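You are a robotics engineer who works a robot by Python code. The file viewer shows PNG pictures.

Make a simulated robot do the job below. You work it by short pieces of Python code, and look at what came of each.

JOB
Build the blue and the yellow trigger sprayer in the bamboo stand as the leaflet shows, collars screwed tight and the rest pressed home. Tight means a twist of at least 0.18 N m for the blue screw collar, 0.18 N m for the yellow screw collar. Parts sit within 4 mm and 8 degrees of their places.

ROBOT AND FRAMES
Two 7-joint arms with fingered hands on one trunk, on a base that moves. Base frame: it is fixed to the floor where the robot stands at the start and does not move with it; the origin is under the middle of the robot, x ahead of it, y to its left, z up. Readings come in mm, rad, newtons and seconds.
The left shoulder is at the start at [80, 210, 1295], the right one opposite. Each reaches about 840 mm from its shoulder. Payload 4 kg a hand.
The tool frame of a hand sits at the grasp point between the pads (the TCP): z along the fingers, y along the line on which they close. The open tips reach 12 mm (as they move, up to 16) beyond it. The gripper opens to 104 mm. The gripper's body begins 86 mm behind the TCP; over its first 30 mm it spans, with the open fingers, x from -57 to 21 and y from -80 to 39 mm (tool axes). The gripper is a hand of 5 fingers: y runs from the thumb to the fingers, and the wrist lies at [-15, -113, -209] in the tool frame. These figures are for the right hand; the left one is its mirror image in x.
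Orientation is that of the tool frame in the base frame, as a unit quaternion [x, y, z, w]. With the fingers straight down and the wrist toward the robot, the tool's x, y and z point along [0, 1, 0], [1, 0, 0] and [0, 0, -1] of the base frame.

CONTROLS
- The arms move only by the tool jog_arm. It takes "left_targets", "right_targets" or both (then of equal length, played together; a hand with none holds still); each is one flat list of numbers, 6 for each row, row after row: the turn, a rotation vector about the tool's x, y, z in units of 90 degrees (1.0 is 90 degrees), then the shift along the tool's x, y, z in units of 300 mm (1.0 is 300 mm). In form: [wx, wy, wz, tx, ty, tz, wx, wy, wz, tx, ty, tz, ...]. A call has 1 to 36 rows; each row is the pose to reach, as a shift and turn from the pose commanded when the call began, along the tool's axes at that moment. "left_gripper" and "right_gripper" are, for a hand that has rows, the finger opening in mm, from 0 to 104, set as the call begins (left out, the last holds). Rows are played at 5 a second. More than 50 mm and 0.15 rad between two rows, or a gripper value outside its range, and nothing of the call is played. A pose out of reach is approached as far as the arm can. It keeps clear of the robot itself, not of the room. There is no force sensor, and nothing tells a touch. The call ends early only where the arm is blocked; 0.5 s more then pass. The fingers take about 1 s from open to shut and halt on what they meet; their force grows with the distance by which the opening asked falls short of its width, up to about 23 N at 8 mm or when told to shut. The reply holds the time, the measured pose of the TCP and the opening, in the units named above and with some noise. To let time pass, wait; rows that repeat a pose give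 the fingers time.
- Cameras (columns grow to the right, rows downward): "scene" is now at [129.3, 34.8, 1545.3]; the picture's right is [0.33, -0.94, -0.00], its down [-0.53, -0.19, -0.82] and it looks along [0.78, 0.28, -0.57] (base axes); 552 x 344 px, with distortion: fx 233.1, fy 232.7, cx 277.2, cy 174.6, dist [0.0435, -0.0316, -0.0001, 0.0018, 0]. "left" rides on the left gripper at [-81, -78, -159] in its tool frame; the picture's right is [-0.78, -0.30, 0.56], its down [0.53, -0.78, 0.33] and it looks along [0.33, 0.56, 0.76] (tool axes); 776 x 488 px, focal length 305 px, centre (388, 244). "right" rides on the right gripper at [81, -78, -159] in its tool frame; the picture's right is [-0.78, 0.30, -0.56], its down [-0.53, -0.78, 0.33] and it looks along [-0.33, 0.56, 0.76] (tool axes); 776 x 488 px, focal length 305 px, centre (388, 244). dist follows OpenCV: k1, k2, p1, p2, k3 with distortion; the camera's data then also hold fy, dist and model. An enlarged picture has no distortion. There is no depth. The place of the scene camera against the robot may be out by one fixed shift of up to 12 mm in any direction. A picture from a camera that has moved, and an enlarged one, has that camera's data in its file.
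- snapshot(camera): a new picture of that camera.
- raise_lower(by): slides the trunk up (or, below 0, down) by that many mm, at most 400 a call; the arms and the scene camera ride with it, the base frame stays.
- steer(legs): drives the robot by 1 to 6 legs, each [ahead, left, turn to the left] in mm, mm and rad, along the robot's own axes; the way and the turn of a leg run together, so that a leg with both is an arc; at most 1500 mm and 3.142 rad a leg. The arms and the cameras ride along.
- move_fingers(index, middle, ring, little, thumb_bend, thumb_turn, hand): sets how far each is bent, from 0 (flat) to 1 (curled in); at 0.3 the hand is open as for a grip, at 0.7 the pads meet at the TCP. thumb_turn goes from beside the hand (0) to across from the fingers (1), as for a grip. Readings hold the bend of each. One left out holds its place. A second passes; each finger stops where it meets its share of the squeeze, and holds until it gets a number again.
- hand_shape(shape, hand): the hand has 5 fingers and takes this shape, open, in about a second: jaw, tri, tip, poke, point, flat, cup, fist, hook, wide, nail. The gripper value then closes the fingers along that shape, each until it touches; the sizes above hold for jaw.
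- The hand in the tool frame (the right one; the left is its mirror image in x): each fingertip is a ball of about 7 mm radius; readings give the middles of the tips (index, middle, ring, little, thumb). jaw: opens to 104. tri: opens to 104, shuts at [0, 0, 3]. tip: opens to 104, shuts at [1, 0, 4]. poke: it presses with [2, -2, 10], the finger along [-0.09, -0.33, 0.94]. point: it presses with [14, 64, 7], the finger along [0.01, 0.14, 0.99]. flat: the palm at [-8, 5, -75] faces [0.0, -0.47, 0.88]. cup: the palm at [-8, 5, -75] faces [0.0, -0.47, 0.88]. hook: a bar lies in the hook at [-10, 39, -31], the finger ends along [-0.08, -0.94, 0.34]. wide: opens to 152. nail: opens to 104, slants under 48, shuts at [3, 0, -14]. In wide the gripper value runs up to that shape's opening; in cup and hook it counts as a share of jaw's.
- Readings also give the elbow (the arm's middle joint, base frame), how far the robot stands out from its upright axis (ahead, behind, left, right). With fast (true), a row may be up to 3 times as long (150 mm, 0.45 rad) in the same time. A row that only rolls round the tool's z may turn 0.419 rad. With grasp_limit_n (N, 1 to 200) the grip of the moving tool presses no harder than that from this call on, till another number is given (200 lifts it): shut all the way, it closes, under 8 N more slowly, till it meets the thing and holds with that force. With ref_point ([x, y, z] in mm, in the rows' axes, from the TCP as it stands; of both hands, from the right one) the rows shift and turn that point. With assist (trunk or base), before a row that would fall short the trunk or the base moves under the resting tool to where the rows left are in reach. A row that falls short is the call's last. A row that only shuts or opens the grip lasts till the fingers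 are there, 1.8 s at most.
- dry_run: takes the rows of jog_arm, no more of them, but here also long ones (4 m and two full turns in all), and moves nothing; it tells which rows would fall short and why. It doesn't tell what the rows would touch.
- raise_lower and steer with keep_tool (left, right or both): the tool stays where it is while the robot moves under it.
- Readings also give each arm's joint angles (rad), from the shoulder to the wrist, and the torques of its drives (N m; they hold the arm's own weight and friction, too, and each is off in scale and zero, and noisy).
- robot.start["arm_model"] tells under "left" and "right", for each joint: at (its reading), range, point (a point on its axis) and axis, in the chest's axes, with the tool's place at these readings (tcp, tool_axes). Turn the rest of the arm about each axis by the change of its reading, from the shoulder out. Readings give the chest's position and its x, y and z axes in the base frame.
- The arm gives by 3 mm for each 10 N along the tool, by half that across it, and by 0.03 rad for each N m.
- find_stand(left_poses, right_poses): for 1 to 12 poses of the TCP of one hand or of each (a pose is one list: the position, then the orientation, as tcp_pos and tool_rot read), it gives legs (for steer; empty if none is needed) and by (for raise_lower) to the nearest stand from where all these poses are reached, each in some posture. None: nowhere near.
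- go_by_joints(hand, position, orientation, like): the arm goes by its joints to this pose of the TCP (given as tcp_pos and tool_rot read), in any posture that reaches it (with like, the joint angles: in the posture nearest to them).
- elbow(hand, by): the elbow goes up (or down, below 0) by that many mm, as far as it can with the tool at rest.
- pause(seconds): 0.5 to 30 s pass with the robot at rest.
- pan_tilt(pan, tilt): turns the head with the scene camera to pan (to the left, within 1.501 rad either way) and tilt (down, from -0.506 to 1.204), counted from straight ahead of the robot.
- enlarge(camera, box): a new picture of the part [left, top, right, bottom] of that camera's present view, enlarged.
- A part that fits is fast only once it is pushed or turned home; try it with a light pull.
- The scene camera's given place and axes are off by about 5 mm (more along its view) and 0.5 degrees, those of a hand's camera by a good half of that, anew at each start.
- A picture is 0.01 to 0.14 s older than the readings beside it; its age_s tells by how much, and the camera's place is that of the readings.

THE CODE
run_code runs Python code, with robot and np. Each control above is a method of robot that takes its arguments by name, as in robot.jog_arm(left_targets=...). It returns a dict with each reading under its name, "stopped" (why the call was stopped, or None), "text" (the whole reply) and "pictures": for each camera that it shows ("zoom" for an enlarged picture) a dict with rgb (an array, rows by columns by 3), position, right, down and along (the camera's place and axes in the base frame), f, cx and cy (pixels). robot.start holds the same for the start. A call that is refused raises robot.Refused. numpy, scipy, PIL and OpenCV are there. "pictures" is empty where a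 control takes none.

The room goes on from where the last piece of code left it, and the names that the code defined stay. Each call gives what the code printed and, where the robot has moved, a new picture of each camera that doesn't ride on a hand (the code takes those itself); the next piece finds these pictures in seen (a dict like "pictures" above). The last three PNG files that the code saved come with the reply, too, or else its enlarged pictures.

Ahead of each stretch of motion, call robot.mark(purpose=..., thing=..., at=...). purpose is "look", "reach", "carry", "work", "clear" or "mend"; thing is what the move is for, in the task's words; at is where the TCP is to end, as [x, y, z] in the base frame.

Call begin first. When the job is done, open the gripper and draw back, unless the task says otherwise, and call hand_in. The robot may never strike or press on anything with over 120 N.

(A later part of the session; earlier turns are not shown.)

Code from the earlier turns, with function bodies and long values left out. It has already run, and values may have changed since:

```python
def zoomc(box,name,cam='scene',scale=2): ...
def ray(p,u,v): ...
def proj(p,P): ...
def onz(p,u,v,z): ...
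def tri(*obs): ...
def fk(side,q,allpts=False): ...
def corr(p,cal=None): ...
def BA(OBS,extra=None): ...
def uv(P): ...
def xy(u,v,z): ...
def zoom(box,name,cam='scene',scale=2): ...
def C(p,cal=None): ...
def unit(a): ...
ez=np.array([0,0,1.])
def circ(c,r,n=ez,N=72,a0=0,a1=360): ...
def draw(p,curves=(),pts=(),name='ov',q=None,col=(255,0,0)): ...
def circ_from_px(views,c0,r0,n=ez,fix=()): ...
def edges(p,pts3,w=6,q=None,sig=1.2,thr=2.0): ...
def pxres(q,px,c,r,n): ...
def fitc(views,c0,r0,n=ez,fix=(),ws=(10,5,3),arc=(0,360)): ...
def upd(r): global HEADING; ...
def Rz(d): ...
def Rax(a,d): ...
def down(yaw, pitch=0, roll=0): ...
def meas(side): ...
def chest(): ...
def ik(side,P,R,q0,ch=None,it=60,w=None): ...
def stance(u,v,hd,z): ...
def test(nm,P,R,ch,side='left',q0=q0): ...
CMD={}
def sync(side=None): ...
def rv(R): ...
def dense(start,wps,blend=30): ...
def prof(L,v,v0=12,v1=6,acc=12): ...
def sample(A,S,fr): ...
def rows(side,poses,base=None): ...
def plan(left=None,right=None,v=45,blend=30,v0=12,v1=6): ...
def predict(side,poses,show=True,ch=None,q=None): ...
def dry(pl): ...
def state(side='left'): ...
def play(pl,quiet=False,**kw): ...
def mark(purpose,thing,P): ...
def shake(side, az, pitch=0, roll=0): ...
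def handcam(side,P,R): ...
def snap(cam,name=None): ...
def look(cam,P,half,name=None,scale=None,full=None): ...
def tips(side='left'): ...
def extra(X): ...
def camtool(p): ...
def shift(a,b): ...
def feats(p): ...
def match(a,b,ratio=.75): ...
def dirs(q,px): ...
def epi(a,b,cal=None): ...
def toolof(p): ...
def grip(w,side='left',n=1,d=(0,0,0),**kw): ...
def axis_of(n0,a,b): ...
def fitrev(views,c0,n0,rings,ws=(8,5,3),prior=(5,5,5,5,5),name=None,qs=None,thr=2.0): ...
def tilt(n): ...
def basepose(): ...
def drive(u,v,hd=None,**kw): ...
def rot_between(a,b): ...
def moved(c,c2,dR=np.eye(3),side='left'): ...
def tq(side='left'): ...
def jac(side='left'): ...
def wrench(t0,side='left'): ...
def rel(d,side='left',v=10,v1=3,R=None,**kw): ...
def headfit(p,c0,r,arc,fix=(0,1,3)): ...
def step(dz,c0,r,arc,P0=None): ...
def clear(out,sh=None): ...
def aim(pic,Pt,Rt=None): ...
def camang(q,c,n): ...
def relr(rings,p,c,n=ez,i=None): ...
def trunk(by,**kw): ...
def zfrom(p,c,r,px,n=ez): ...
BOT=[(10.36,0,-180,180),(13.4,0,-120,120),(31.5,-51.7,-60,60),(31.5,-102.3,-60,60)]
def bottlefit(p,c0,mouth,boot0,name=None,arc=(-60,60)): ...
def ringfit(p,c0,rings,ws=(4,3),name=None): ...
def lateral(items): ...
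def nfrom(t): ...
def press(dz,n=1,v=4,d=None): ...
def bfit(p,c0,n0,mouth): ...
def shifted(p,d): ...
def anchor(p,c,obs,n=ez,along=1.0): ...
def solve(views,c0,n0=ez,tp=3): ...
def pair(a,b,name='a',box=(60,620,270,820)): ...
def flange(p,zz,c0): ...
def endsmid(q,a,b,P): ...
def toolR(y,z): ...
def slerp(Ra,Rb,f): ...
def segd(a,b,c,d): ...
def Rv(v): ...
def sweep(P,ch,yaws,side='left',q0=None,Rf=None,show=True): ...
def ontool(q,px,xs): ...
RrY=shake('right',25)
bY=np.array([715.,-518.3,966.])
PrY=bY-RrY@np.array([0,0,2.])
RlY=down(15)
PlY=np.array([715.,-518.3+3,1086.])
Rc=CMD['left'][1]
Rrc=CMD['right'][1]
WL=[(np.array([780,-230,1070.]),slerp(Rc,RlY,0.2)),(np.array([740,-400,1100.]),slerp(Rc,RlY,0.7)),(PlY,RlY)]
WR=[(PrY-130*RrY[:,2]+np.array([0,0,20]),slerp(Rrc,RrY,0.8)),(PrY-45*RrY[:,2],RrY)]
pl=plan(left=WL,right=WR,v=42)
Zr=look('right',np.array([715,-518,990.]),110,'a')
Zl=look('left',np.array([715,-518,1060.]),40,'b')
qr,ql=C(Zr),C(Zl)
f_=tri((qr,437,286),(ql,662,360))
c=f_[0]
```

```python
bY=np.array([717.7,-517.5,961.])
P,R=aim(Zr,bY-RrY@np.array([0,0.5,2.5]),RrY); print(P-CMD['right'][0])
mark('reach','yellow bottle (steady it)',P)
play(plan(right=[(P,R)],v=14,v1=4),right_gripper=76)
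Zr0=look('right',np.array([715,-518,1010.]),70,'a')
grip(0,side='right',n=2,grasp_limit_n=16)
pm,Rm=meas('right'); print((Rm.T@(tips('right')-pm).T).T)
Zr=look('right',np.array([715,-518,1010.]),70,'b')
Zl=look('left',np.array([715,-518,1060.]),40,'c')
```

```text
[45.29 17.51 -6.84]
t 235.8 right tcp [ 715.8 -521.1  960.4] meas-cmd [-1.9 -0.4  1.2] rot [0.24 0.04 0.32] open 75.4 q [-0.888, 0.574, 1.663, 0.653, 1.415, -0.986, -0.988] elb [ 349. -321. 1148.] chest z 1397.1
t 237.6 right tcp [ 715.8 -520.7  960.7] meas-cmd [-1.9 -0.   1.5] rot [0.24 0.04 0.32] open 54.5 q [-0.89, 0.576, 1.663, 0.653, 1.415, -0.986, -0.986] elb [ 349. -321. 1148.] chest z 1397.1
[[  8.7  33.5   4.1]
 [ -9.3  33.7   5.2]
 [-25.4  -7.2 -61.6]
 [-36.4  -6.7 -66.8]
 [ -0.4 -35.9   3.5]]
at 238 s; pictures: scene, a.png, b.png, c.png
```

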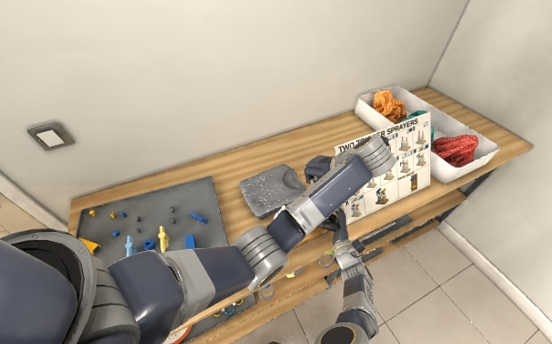

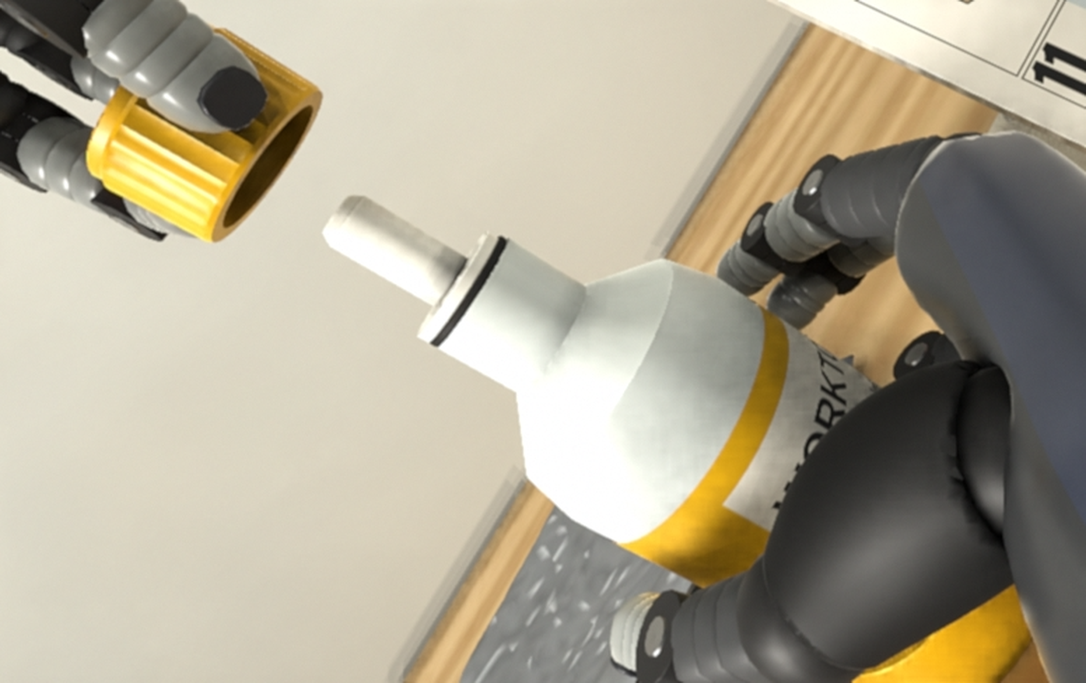

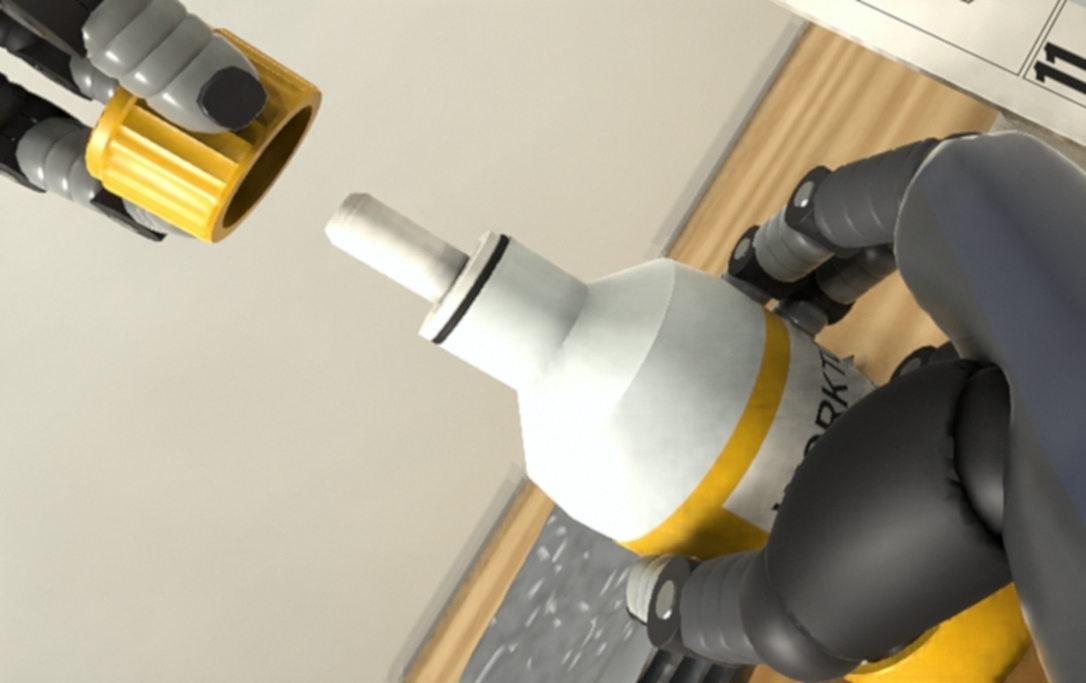

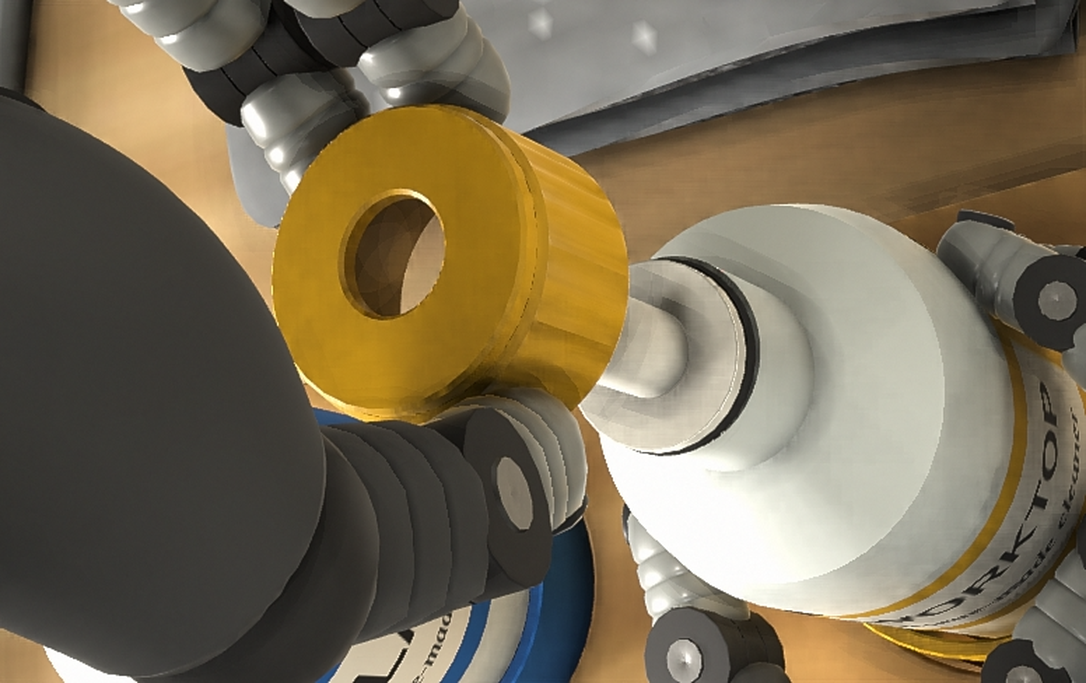

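```python
from scipy.optimize import least_squares
def axfit(views,c0,n0=ez,fixn=False,prior=None):
    """views: [(q,[(r,h,[px..]),..])]; ring of radius r at h along the axis from c"""
    n0=unit(np.array(n0,float)); a=unit(np.cross(n0,[0.3,0.5,0.81])); b=np.cross(n0,a)
    def nn(x): return n0 if fixn else unit(n0+x[3]*a+x[4]*b)
    def res(x):
        c=np.array(c0)+x[:3]; n=nn(x); o=[]
        for q,rings in views:
            for r,h,px in rings:
                if r==0:
                    o+=list((np.array(px,float).reshape(2)-proj(q,c+h*n))); continue
                A=proj(q,circ(c+h*n,r,n,N=240)); A=np.array(A).reshape(-1,2)
                S0,S1=A[:-1],A[1:]; D=S1-S0
                for p in px:
                    t=np.clip(((p-S0)*D).sum(1)/np.maximum((D*D).sum(1),1e-9),0,1); E=S0+t[:,None]*D-p
                    k=np.argmin((E*E).sum(1)); o.append((E[k,0]*D[k,1]-E[k,1]*D[k,0])/np.hypot(*D[k]))
        if prior: o+=list(x[:3]/prior[0])+list(x[3:5]/prior[1])
        else: o+=list(x*1e-3)
        return np.array(o)
    s=least_squares(res,np.zeros(5),diff_step=None,x_scale=[1,1,1,.02,.02],loss='soft_l1',f_scale=2)
    return np.array(c0)+s.x[:3],nn(s.x),np.round(s.fun,1)
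Zr=look('right',np.array([717,-518,1056.]),42,'a')
Zl=look('left',np.array([717,-518,1060.]),32,'b')
```

```text
at 238 s; pictures: a.png, b.png
```

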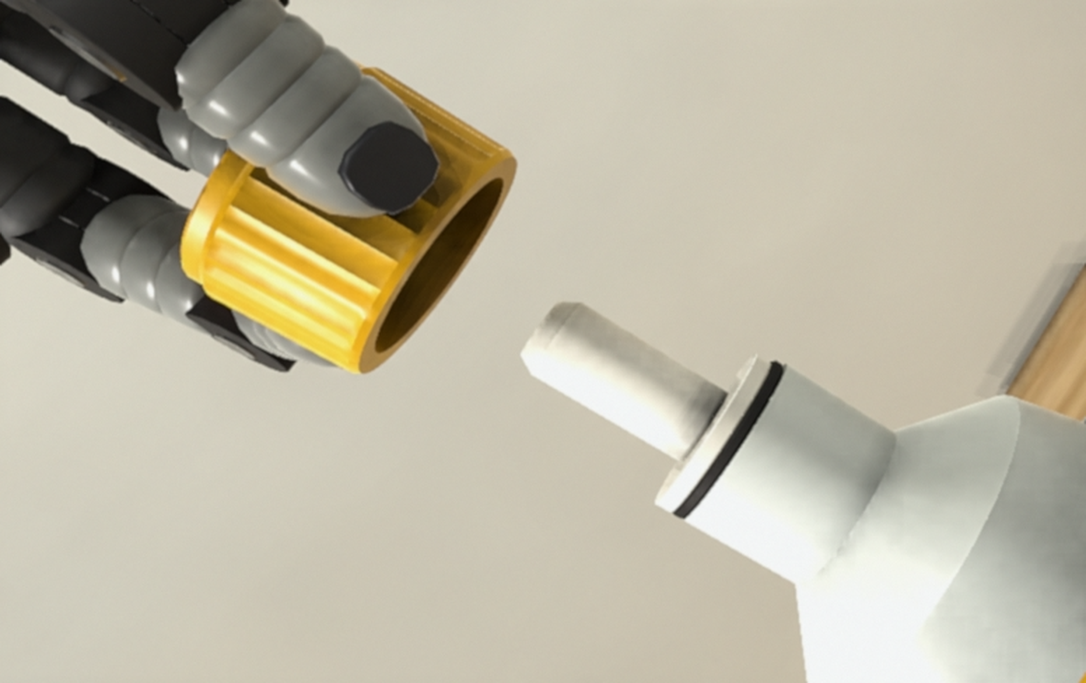

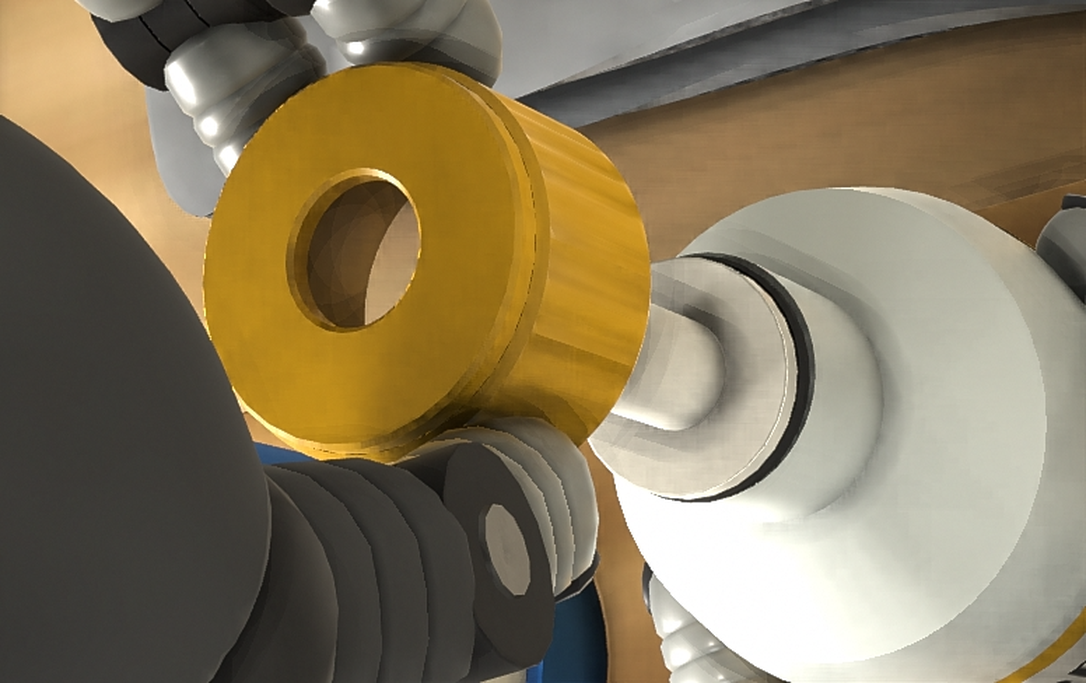

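```python
qr,ql=C(Zr),C(Zl)
A=lambda *p:np.array(p,float)
def colviews(H,Rb):
    return [(ql,[(7.05,0,A((286,255),(300,205),(365,168),(405,183),(421,235),(400,300),(345,332),(305,312))),
                 (16.6,0,A((203,280),(225,180),(300,92),(400,62),(470,92),(518,200),(505,305),(440,400),(340,444),(250,412))),
                 (Rb,-H,A((650,275),(640,345),(610,410),(630,190),(585,133)))]),
            (qr,[(0,-H,A(438.5,265)),(0,-1.5,A(279,169))])]
pm,Rm=toolof(Zl)[0],toolof(Zl)[1]
for H,Rb in ((20,17.3),(21,17.3),(22,17.3),(23,17.3),(22,17.8)):
    c,n,r=axfit(colviews(H,Rb),pm+ez*5); print(H,Rb,c,n,np.abs(r).mean().round(2),r[-9:])
nk=[(ql,[(12.6,0,A((690,257),(760,293),(786,365),(765,450),(690,499),(620,475))),(5.8,0,A((724,365),(712,410),(670,431))),(13.4,-24,A((882,385),(860,475),(865,320),(800,520)))]),
    (qr,[(0,0,A(706.5,428.5)),(0,25.5,A(541.5,329)),(0,-23.5,A(845.5,507.5))])]
cn,nn_,r=axfit(nk,np.array([717.7,-517.5,1028])); print(cn,nn_,r)
```

```text
20 17.3 [ 718.74 -519.39 1093.82] [0.02 0.03 1.  ] 1.94 [13.   8.4 -3.6 -8.1  0.  -0.   0.  -0.  -0. ]
21 17.3 [ 718.89 -519.17 1093.62] [0.01 0.02 1.  ] 1.9 [  5.8   0.2  -4.4 -10.8   0.   -0.    0.   -0.   -0. ]
22 17.3 [ 718.74 -519.43 1094.09] [0.01 0.01 1.  ] 2.37 [ 1.3 -0.8 -1.6 -6.8  0.  -0.   0.  -0.  -0. ]
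23 17.3 [ 718.59 -519.7  1094.55] [0.02 0.01 1.  ] 3.18 [-2.8 -2.   1.2 -2.7  0.  -0.   0.  -0.  -0. ]
22 17.8 [ 718.71 -519.42 1094.08] [0.03 0.01 1.  ] 2.96 [ 2.5 -1.4 -1.4 -6.9  0.  -0.   0.  -0.  -0. ]
[ 718.08 -518.7  1032.43] [-0.05  0.01  1.  ] [-1.1 -0.6 -2.5 -0.4  1.7 -2.1 -3.7 -3.9  0.7 -2.7 -1.7  6.1  2.1  7.4 -1.2 10.4 -3.2  7.4 -2.8  0.  -0.   0.   0.   0. ]
at 238 s; pictures: none, as the robot has not moved
```

```python
def lat(q,px,Pref):
    """sideways place (along horizontal normal of the view) of a pixel at the horizontal range of Pref; returns normal, value, height"""
    o,d=ray(q,*px); f=unit(np.array([Pref[0]-o[0],Pref[1]-o[1],0])); n=np.array([-f[1],f[0],0])
    s=((Pref-o)@f)/(d@f); X=o+s*d
    return n,(X-Pref)@n,X[2]
Pref=np.array([718.,-518.,1040.])
for nm,px in (('neckbase',(845.5,507.5)),('flange',(706.5,428.5)),('stubtop',(541.5,329)),('colbot',(438.5,265)),('coltop',(279,169))):
    print('R',nm,lat(qr,px,Pref))
# left view: centres from single-view ring fits
def cen(q,r,px,c0):
    c,n,rs=axfit([(q,[(r,0,px)])],c0,fixn=True); return c,proj(q,c)
for nm,r,px,c0_ in (('hole',7.05,A((286,255),(300,205),(365,168),(405,183),(421,235),(400,300),(345,332),(305,312)),[718,-519,1092]),
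   ('top',16.6,A((203,280),(225,180),(300,92),(400,62),(470,92),(518,200),(505,305),(440,400),(340,444),(250,412)),[718,-519,1092]),
   ('colbot',17.3,A((650,275),(640,345),(610,410),(630,190),(585,133)),[718,-519,1072]),
   ('flange',12.6,A((690,257),(760,293),(786,365),(765,450),(690,499),(620,475)),[718,-518,1028]),
   ('neckbase',13.4,A((882,385),(860,475),(865,320),(800,520)),[718,-518,1004])):
    c,p=cen(ql,r,px,np.array(c0_,float)); print('L',nm,c,p,lat(ql,p,Pref))
```

```text
R neckbase (array([-0.,  1.,  0.]), np.float64(-1.7964409221237305), np.float64(1008.4523171552777))
R flange (array([-0.,  1.,  0.]), np.float64(-1.3798328138308886), np.float64(1031.6757587251318))
R stubtop (array([-0.,  1.,  0.]), np.float64(-1.5963251245323464), np.float64(1057.1510699899231))
R colbot (array([-0.,  1.,  0.]), np.float64(-1.9340388410717213), np.float64(1071.9466275707402))
R coltop (array([-0.,  1.,  0.]), np.float64(-2.0837053274323756), np.float64(1092.9787628140518))
L hole [ 719.03 -518.81 1093.06] [352.49 247.53] (array([-0.87,  0.48,  0.  ]), np.float64(-1.294816747392274), np.float64(1092.7839488289324))
L top [ 719.87 -517.46 1090.79] [353.88 247.22] (array([-0.87,  0.48,  0.  ]), np.float64(-1.3595711122146785), np.float64(1092.6140990030108))
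L colbot [ 716.68 -522.57 1079.78] [474.89 294.22] (array([-0.87,  0.48,  0.  ]), np.float64(-1.1052724264350011), np.float64(1072.8834742639553))
L flange [ 718.35 -518.09 1031.01] [678.99 375.78] (array([-0.87,  0.48,  0.  ]), np.float64(-0.3436707685564675), np.float64(1031.1864515019033))
L neckbase [ 714.23 -527.74 1032.69] [760.47 393.21] (array([-0.87,  0.48,  0.  ]), np.float64(-1.5631889409531132), np.float64(1011.7776921241277))
at 238 s; pictures: none, as the robot has not moved
```

```python
mark('carry','yellow screw collar',CMD['left'][0]+np.array([-0.7,0.45,-55]))
rel((-0.7,0.45,-38),v=10,v1=4)
T0=tq(); TR0=tq('right')
Zr=look('right',np.array([717,-518,1040.]),35,'a')
Zl=look('left',np.array([717,-518,1045.]),32,'b')
```

```text
t 238.9 left tcp [ 715.2 -518.7 1047. ] meas-cmd [ 0.9 -3.8 -1. ] rot [0.24 0.1  0.21] open 27.6 q [-0.454, 0.794, -0.185, 1.005, -0.529, -1.798, 1.51] elb [ 552. -245. 1172.] chest z 1397.1
at 239 s; pictures: scene, a.png, b.png
```

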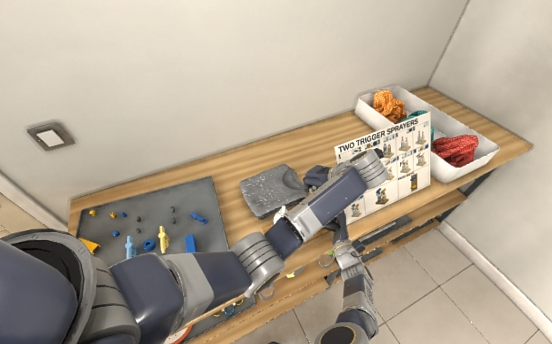

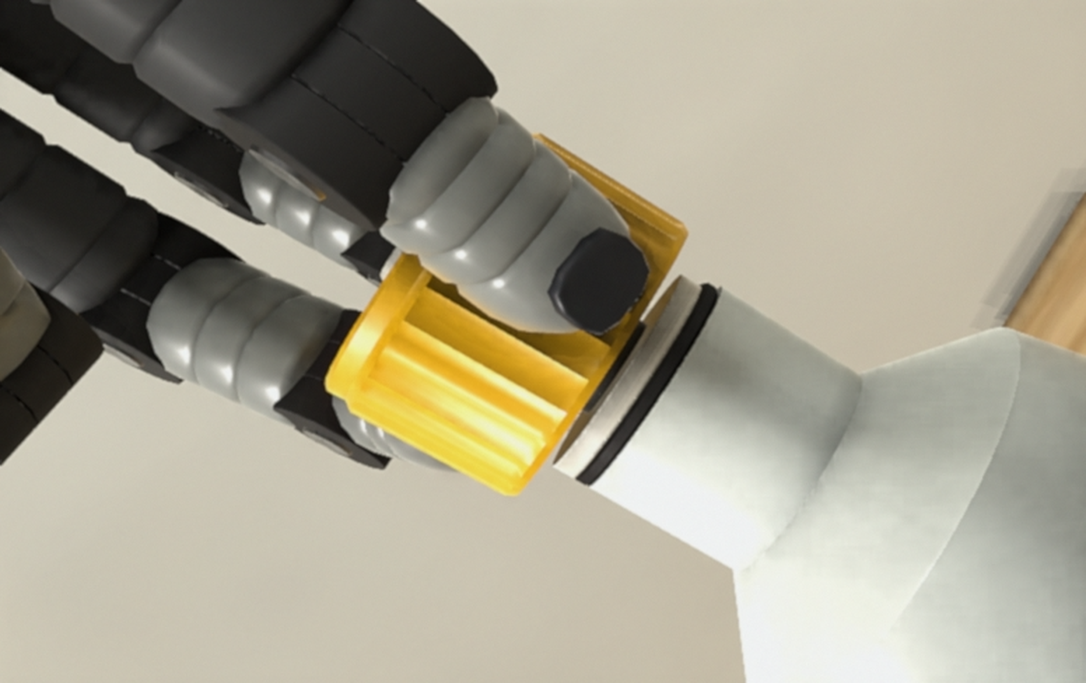

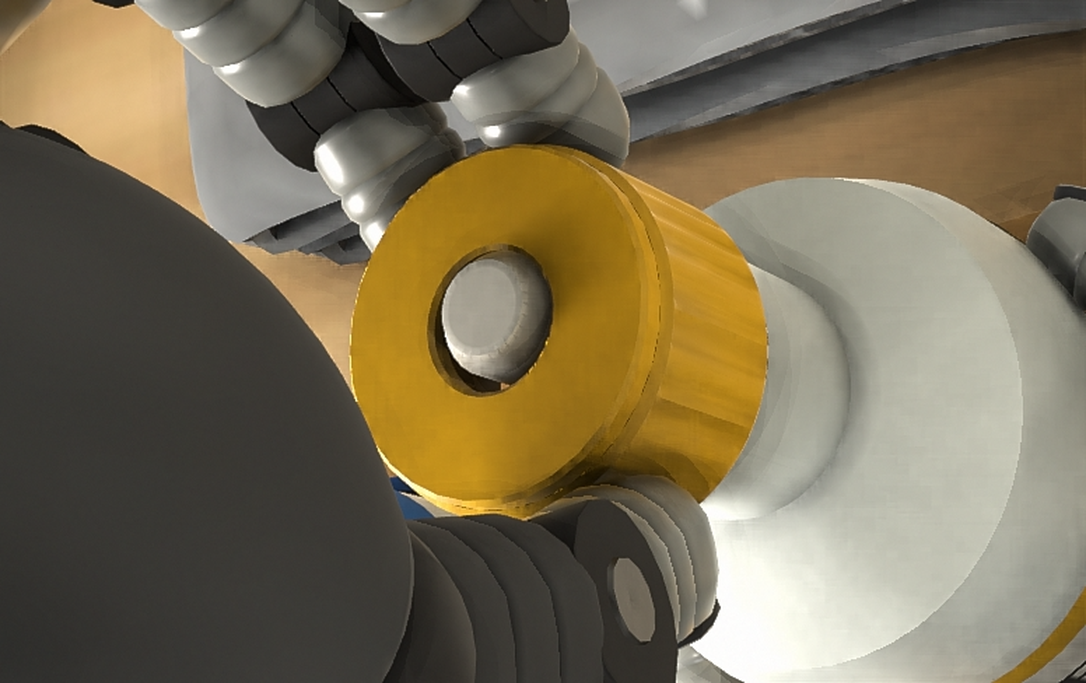

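```python
rel((0.9,0,-8),v=4,v1=3,quiet=True); print(meas('left')[0]-CMD['left'][0],wrench(T0)[0])
for i in range(5):
    rel((0,0,-3.5),v=4,v1=3,quiet=True); dz=(meas('left')[0]-CMD['left'][0]); F=wrench(T0)[0]; print(meas('left')[0],dz,F)
    if dz[2]>1.0 and F[2]<-2: break
Zr=look('right',np.array([717,-518,1030.]),35,'a')
Zl=look('left',np.array([717,-518,1035.]),32,'b')
```

```text
[-0.63 -4.14 -0.7 ] [ 1.1 -0.1 -3.4]
[ 716.6  -518.17 1035.2 ] [ 1.4  -3.32 -1.3 ] [-0.9  1.  -0.6]
[ 715.08 -517.55 1031.6 ] [-0.12 -2.7  -1.4 ] [-2.1  2.5 -2.8]
[ 716.16 -519.83 1030.6 ] [ 0.96 -4.98  1.1 ] [-1.6  0.9 -7.4]
at 241 s; pictures: scene, a.png, b.png
```

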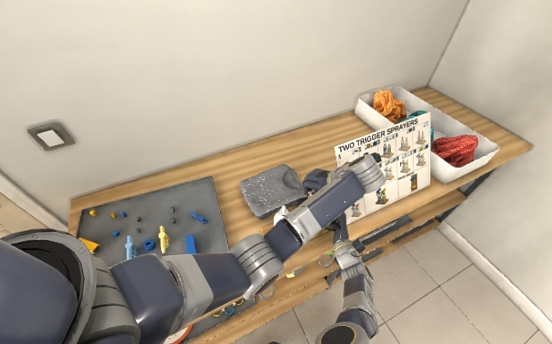

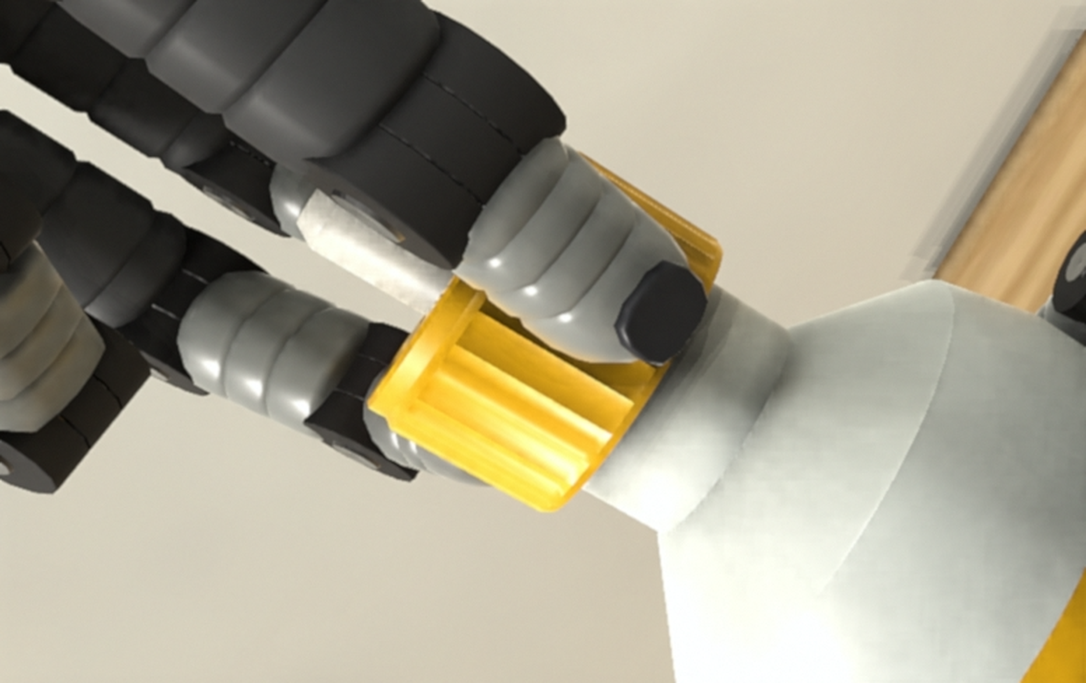

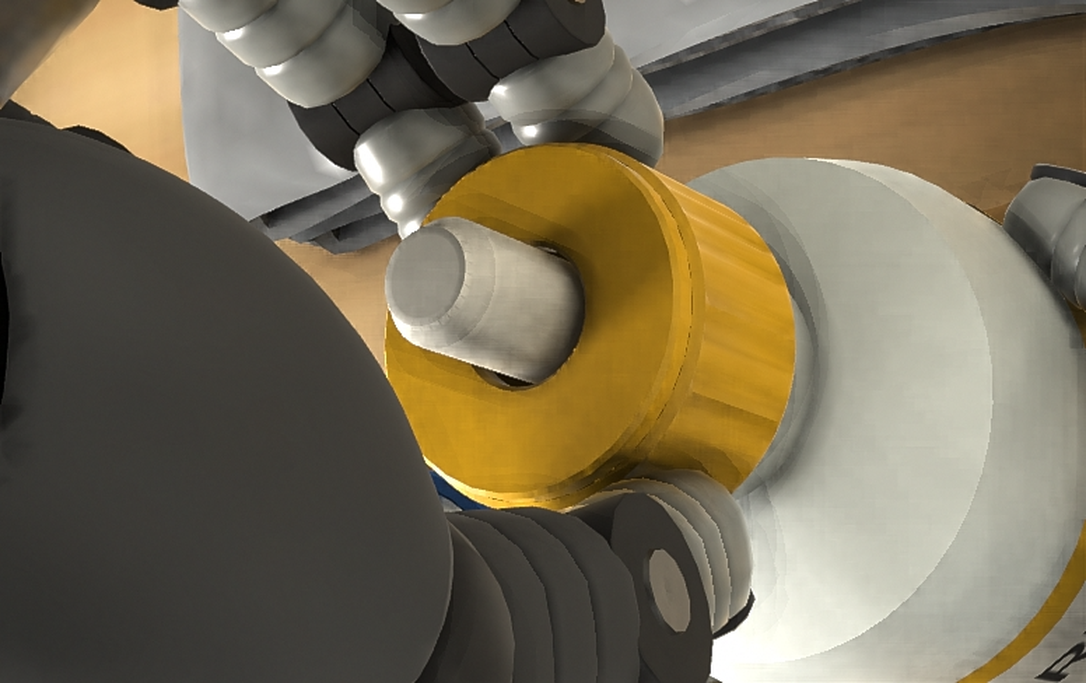

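```python
def yawof(R): return np.degrees(np.arctan2(R[1,1],R[0,1]))
AX=np.array([-0.3,1.75,0])
def turn(dy,dz=0,step=12,ax=None,**kw):
    p,r=CMD['left']; a=p+r@(AX if ax is None else ax)
    n=int(np.ceil(abs(dy)/step)); rows_=[]
    for i in range(1,n+1):
        f=i/n; D=Rz(dy*f); rows_.append((a+D@(p-a)+ez*dz*f,D@r))
    play({'left':rows_},quiet=True,**kw)
def rep():
    pm,Rm=meas('left'); F,Wr,d=wrench(T0); Fr,Wrr,dr=wrench(TR0,'right')
    tp=(Rm.T@(tips()-pm).T).T
    print('yaw %.1f (cmd %.1f)'%(yawof(Rm),yawof(CMD['left'][1])),'tcp',pm.round(1),'m-c',(pm-CMD['left'][0]).round(1),'F',F,'M',Wr[3:].round(2),'t7 %.2f'%tq()[6],'| R: F',Fr,'M',Wrr[3:].round(2))
    print('    tips',tp[0].round(1),tp[1].round(1),tp[4].round(1),'right m-c',(meas('right')[0]-CMD['right'][0]).round(1))
rep()
mark('work','yellow screw collar',CMD['left'][0])
turn(-40,-0.3,step=10); rep()
Zr=look('right',np.array([717,-518,1030.]),35,'a')
Zl=look('left',np.array([717,-518,1035.]),32,'b')
```

```text
yaw 15.0 (cmd 15.0) tcp [ 716.2 -519.8 1030.6] m-c [ 1.  -5.   1.1] F [-1.6  0.9 -7.4] M [-0.58  0.12 -0.31] t7 -0.01 | R: F [ 2.2 -1.4  0.7] M [-0.18 -1.2   0.84]
    tips [-7.9 19.7  2.7] [ 8.5 20.2  3.2] [ -0.  -22.7   3. ] right m-c [-2.3  0.7  1.2]
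yaw -24.9 (cmd -25.0) tcp [ 715.7 -517.8 1031.3] m-c [ 0.2 -4.2  2.1] F [-1.5 -0.5 -6.8] M [-3.18 -0.3  -1.64] t7 -0.10 | R: F [ 1.9 -1.9  1.3] M [-0.12 -1.34  0.72]
    tips [-7.9 19.7  2.7] [ 8.5 20.2  3.2] [ -0.7 -22.7   3. ] right m-c [-2.1  1.2  1.4]
at 243 s; pictures: scene, a.png, b.png
```

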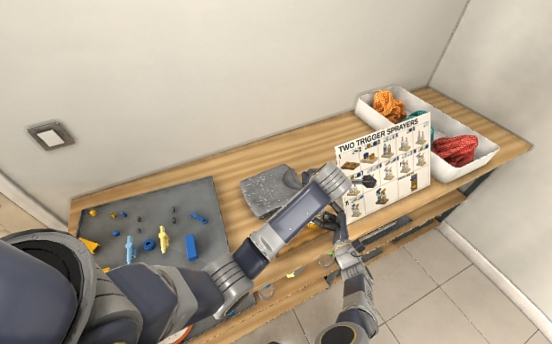

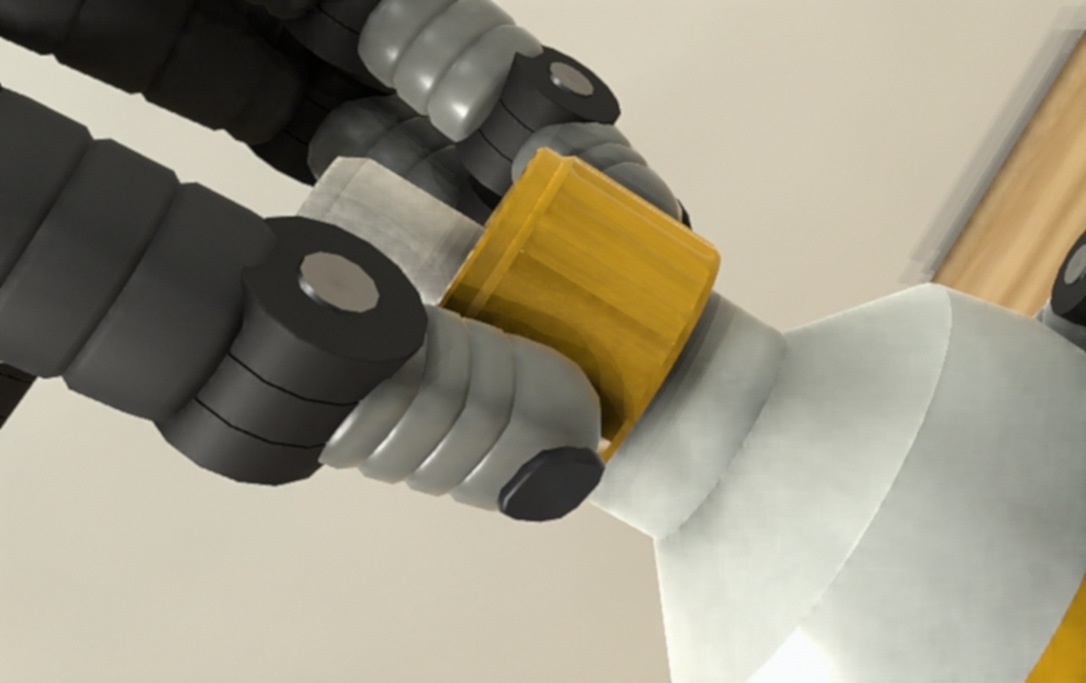

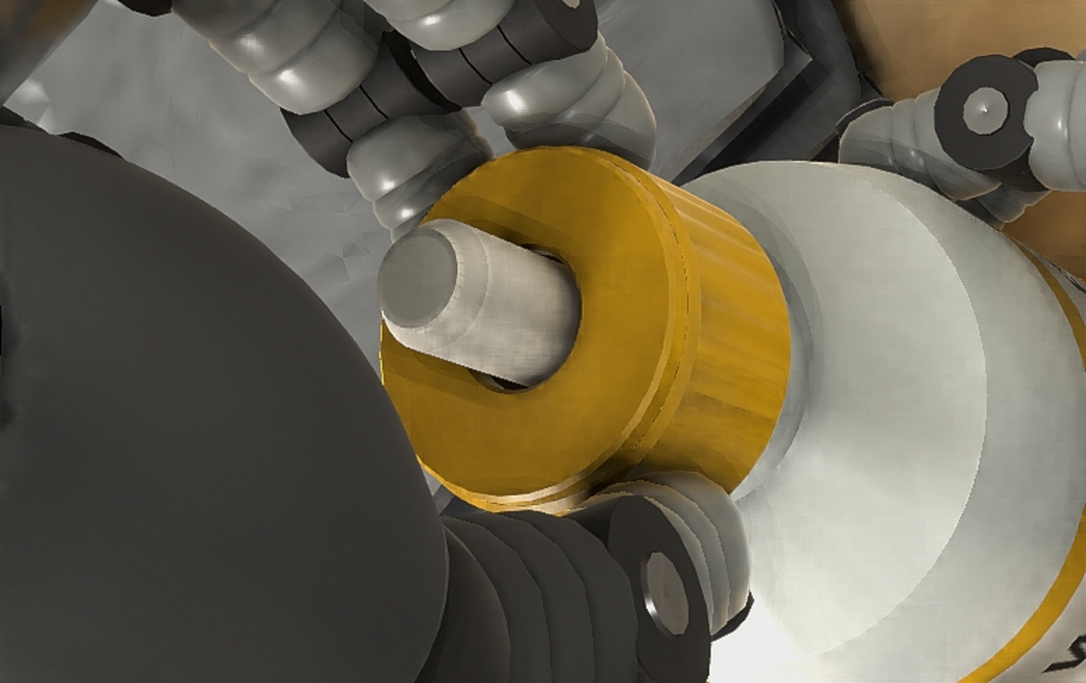

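```python
turn(-55,-0.4,step=11); rep()
Zr1=look('right',np.array([717,-518,1030.]),35,'a')
turn(-55,-0.4,step=11); rep()
Zr=look('right',np.array([717,-518,1030.]),35,'b')
Zl=look('left',np.array([717,-518,1035.]),32,'c')
```

```text
yaw -79.7 (cmd -80.0) tcp [ 716.5 -517.6 1031.9] m-c [-0.5 -4.6  3.1] F [-2.  -2.  -6.1] M [-2.87  0.57 -0.71] t7 -0.03 | R: F [-0.8 -2.6  1.7] M [ 0.16  2.04 -1.68]
    tips [-7.9 19.7  2.7] [ 8.5 20.2  3.2] [ -0.5 -22.4   3.3] right m-c [-0.   1.4  2.1]
yaw -134.9 (cmd -135.0) tcp [ 718.3 -517.4 1030.2] m-c [-0.1 -3.8  1.8] F [-1.4 -0.5 -2.4] M [-0.39  1.25 -0.49] t7 -0.05 | R: F [-2.5 -2.   2. ] M [ 0.17  2.1  -1.1 ]
    tips [-7.9 19.7  2.7] [ 8.5 20.2  3.2] [ -0.5 -22.4   3.3] right m-c [0.1 1.1 2.1]
at 245 s; pictures: scene, a.png, b.png, c.png
```

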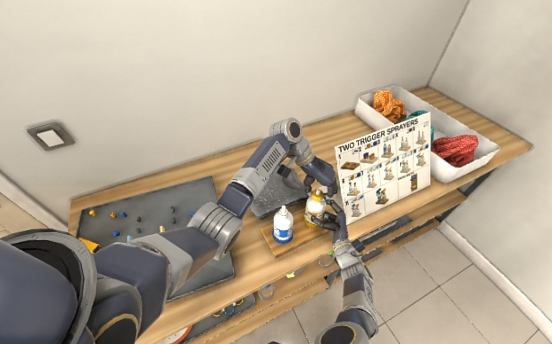

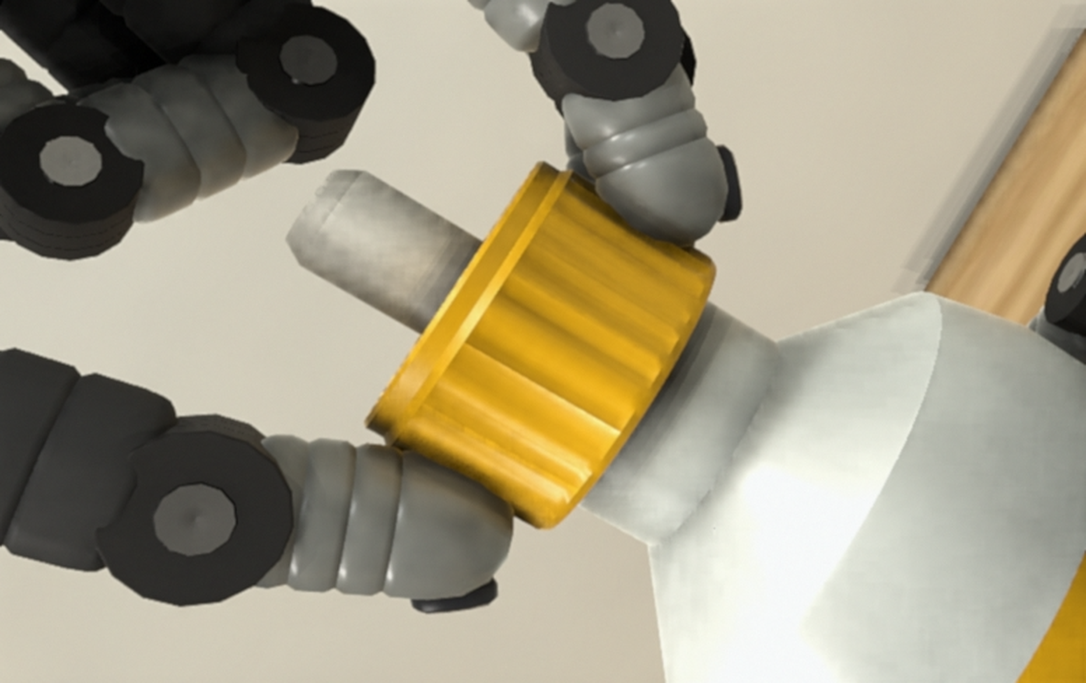

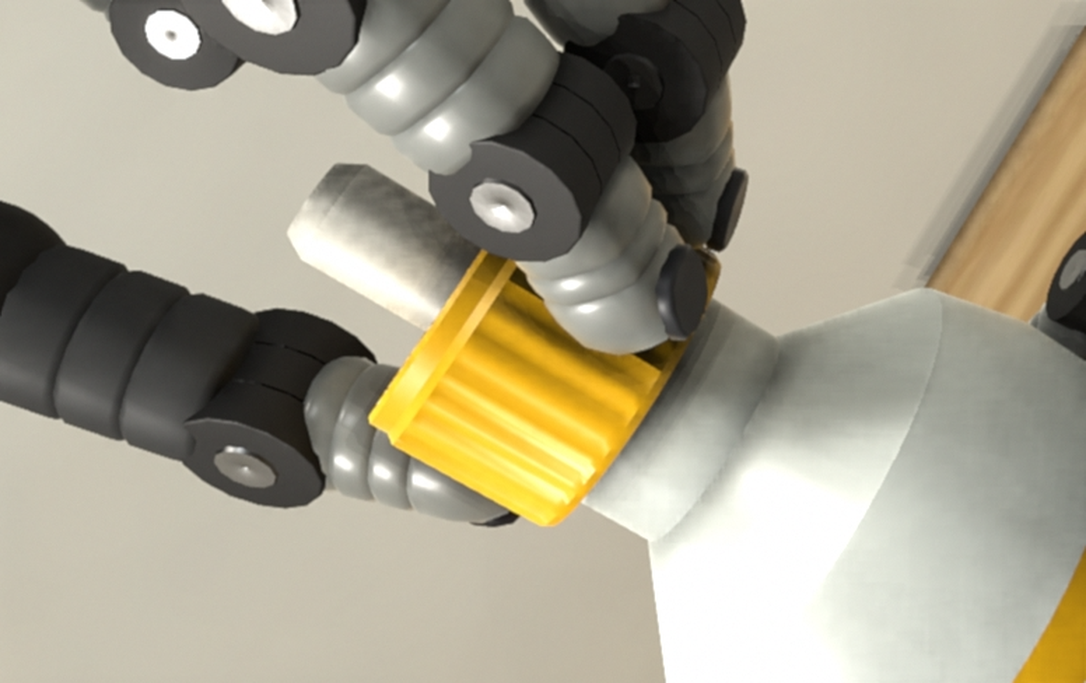

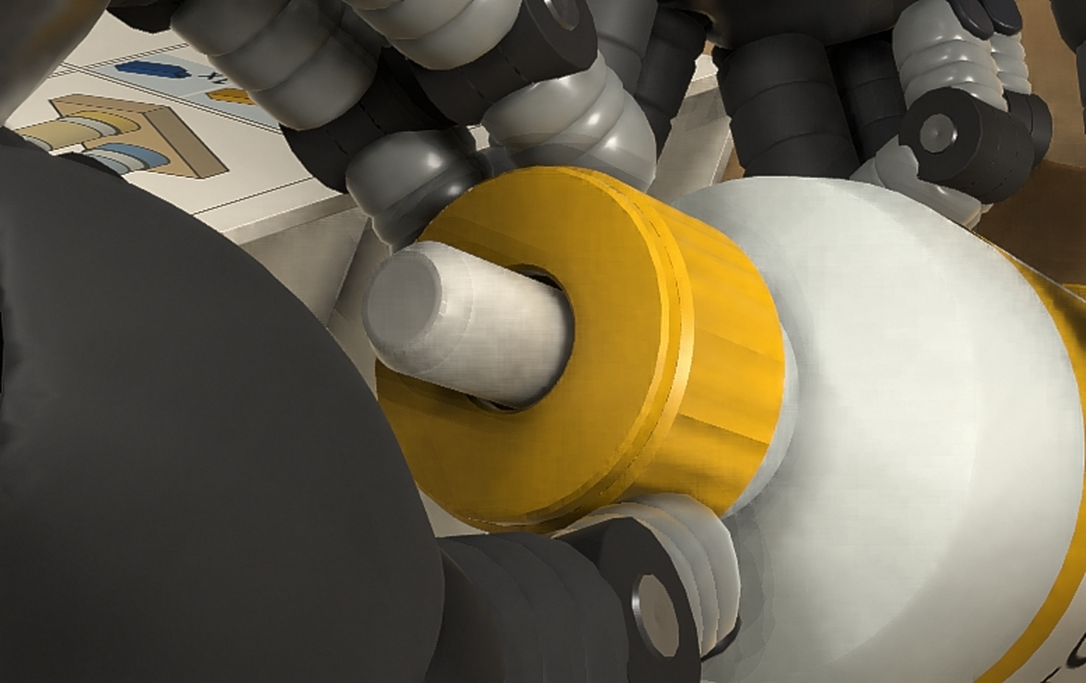

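```python
def regrip(yaw,dz,w=46,lim=12):
    grip(w,n=1,d=(0,0,0),quiet=True)
    turn(yaw-yawof(CMD['left'][1]),dz,step=17)
    grip(0,n=1,grasp_limit_n=lim,quiet=True)
regrip(25,2.0); rep()
turn(-85,-1.2,step=11); rep()
Zr1=look('right',np.array([717,-518,1030.]),35,'a')
```

```text
yaw 24.8 (cmd 25.0) tcp [ 716.2 -519.  1028.2] m-c [ 0.9 -3.9 -2.2] F [-0.3  0.6  0.9] M [0.55 0.26 0.36] t7 0.12 | R: F [ 0.  -0.3  0.6] M [-0.08 -0.34  0.41]
    tips [-7.8 22.1  4.4] [ 8.7 20.4  3.6] [ -0.  -21.9   3. ] right m-c [ 0.1 -0.2  2.3]
yaw -60.1 (cmd -60.0) tcp [ 716.8 -515.7 1028.4] m-c [ 0.4 -2.6 -0.8] F [-3.4 -2.3 -0.7] M [-4.07 -0.29 -1.04] t7 0.06 | R: F [ 1.3 -2.6  1.9] M [ 0.25  1.91 -1.44]
    tips [-7.8 22.1  4.4] [ 8.7 20.4  3.6] [ -0.1 -21.1   3.5] right m-c [-1.5  0.3  1.1]
at 253 s; pictures: scene, a.png
```

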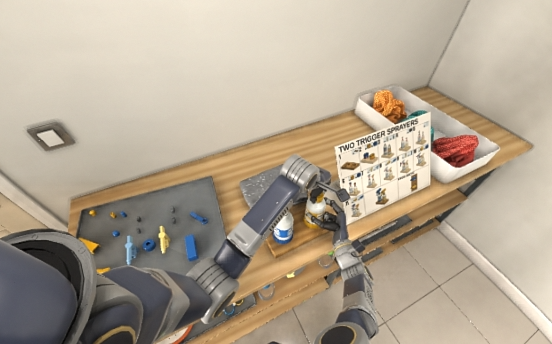

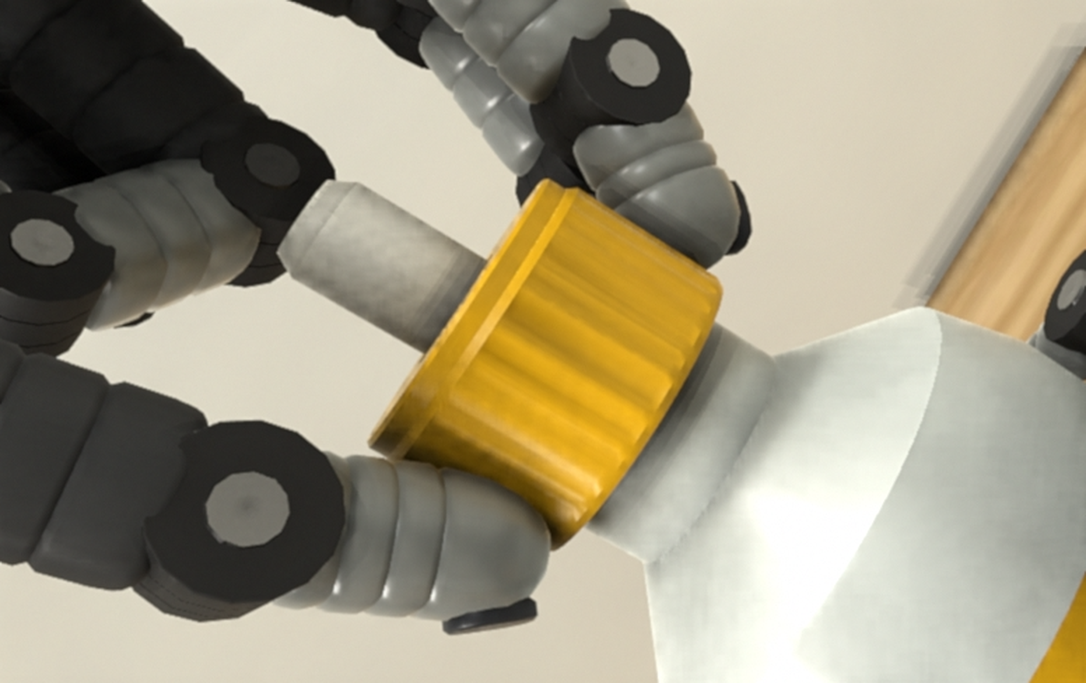

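```python
turn(-85,-0.8,step=11); rep()
Zr1=look('right',np.array([717,-518,1030.]),35,'a')
Zl=look('left',np.array([717,-518,1035.]),32,'c')
```

```text
yaw -145.1 (cmd -145.0) tcp [ 719.4 -517.7 1027. ] m-c [ 0.8 -3.7 -1.4] F [-5.3  0.2  1.7] M [ 0.57  2.76 -1.24] t7 0.10 | R: F [ 1.1 -3.2  1.4] M [ 0.18  1.35 -1.35]
    tips [-7.8 22.1  4.4] [ 8.6 19.3  4.4] [ -0.1 -21.1   3.5] right m-c [-1.1  0.4  1.1]
at 255 s; pictures: scene, a.png, c.png
```

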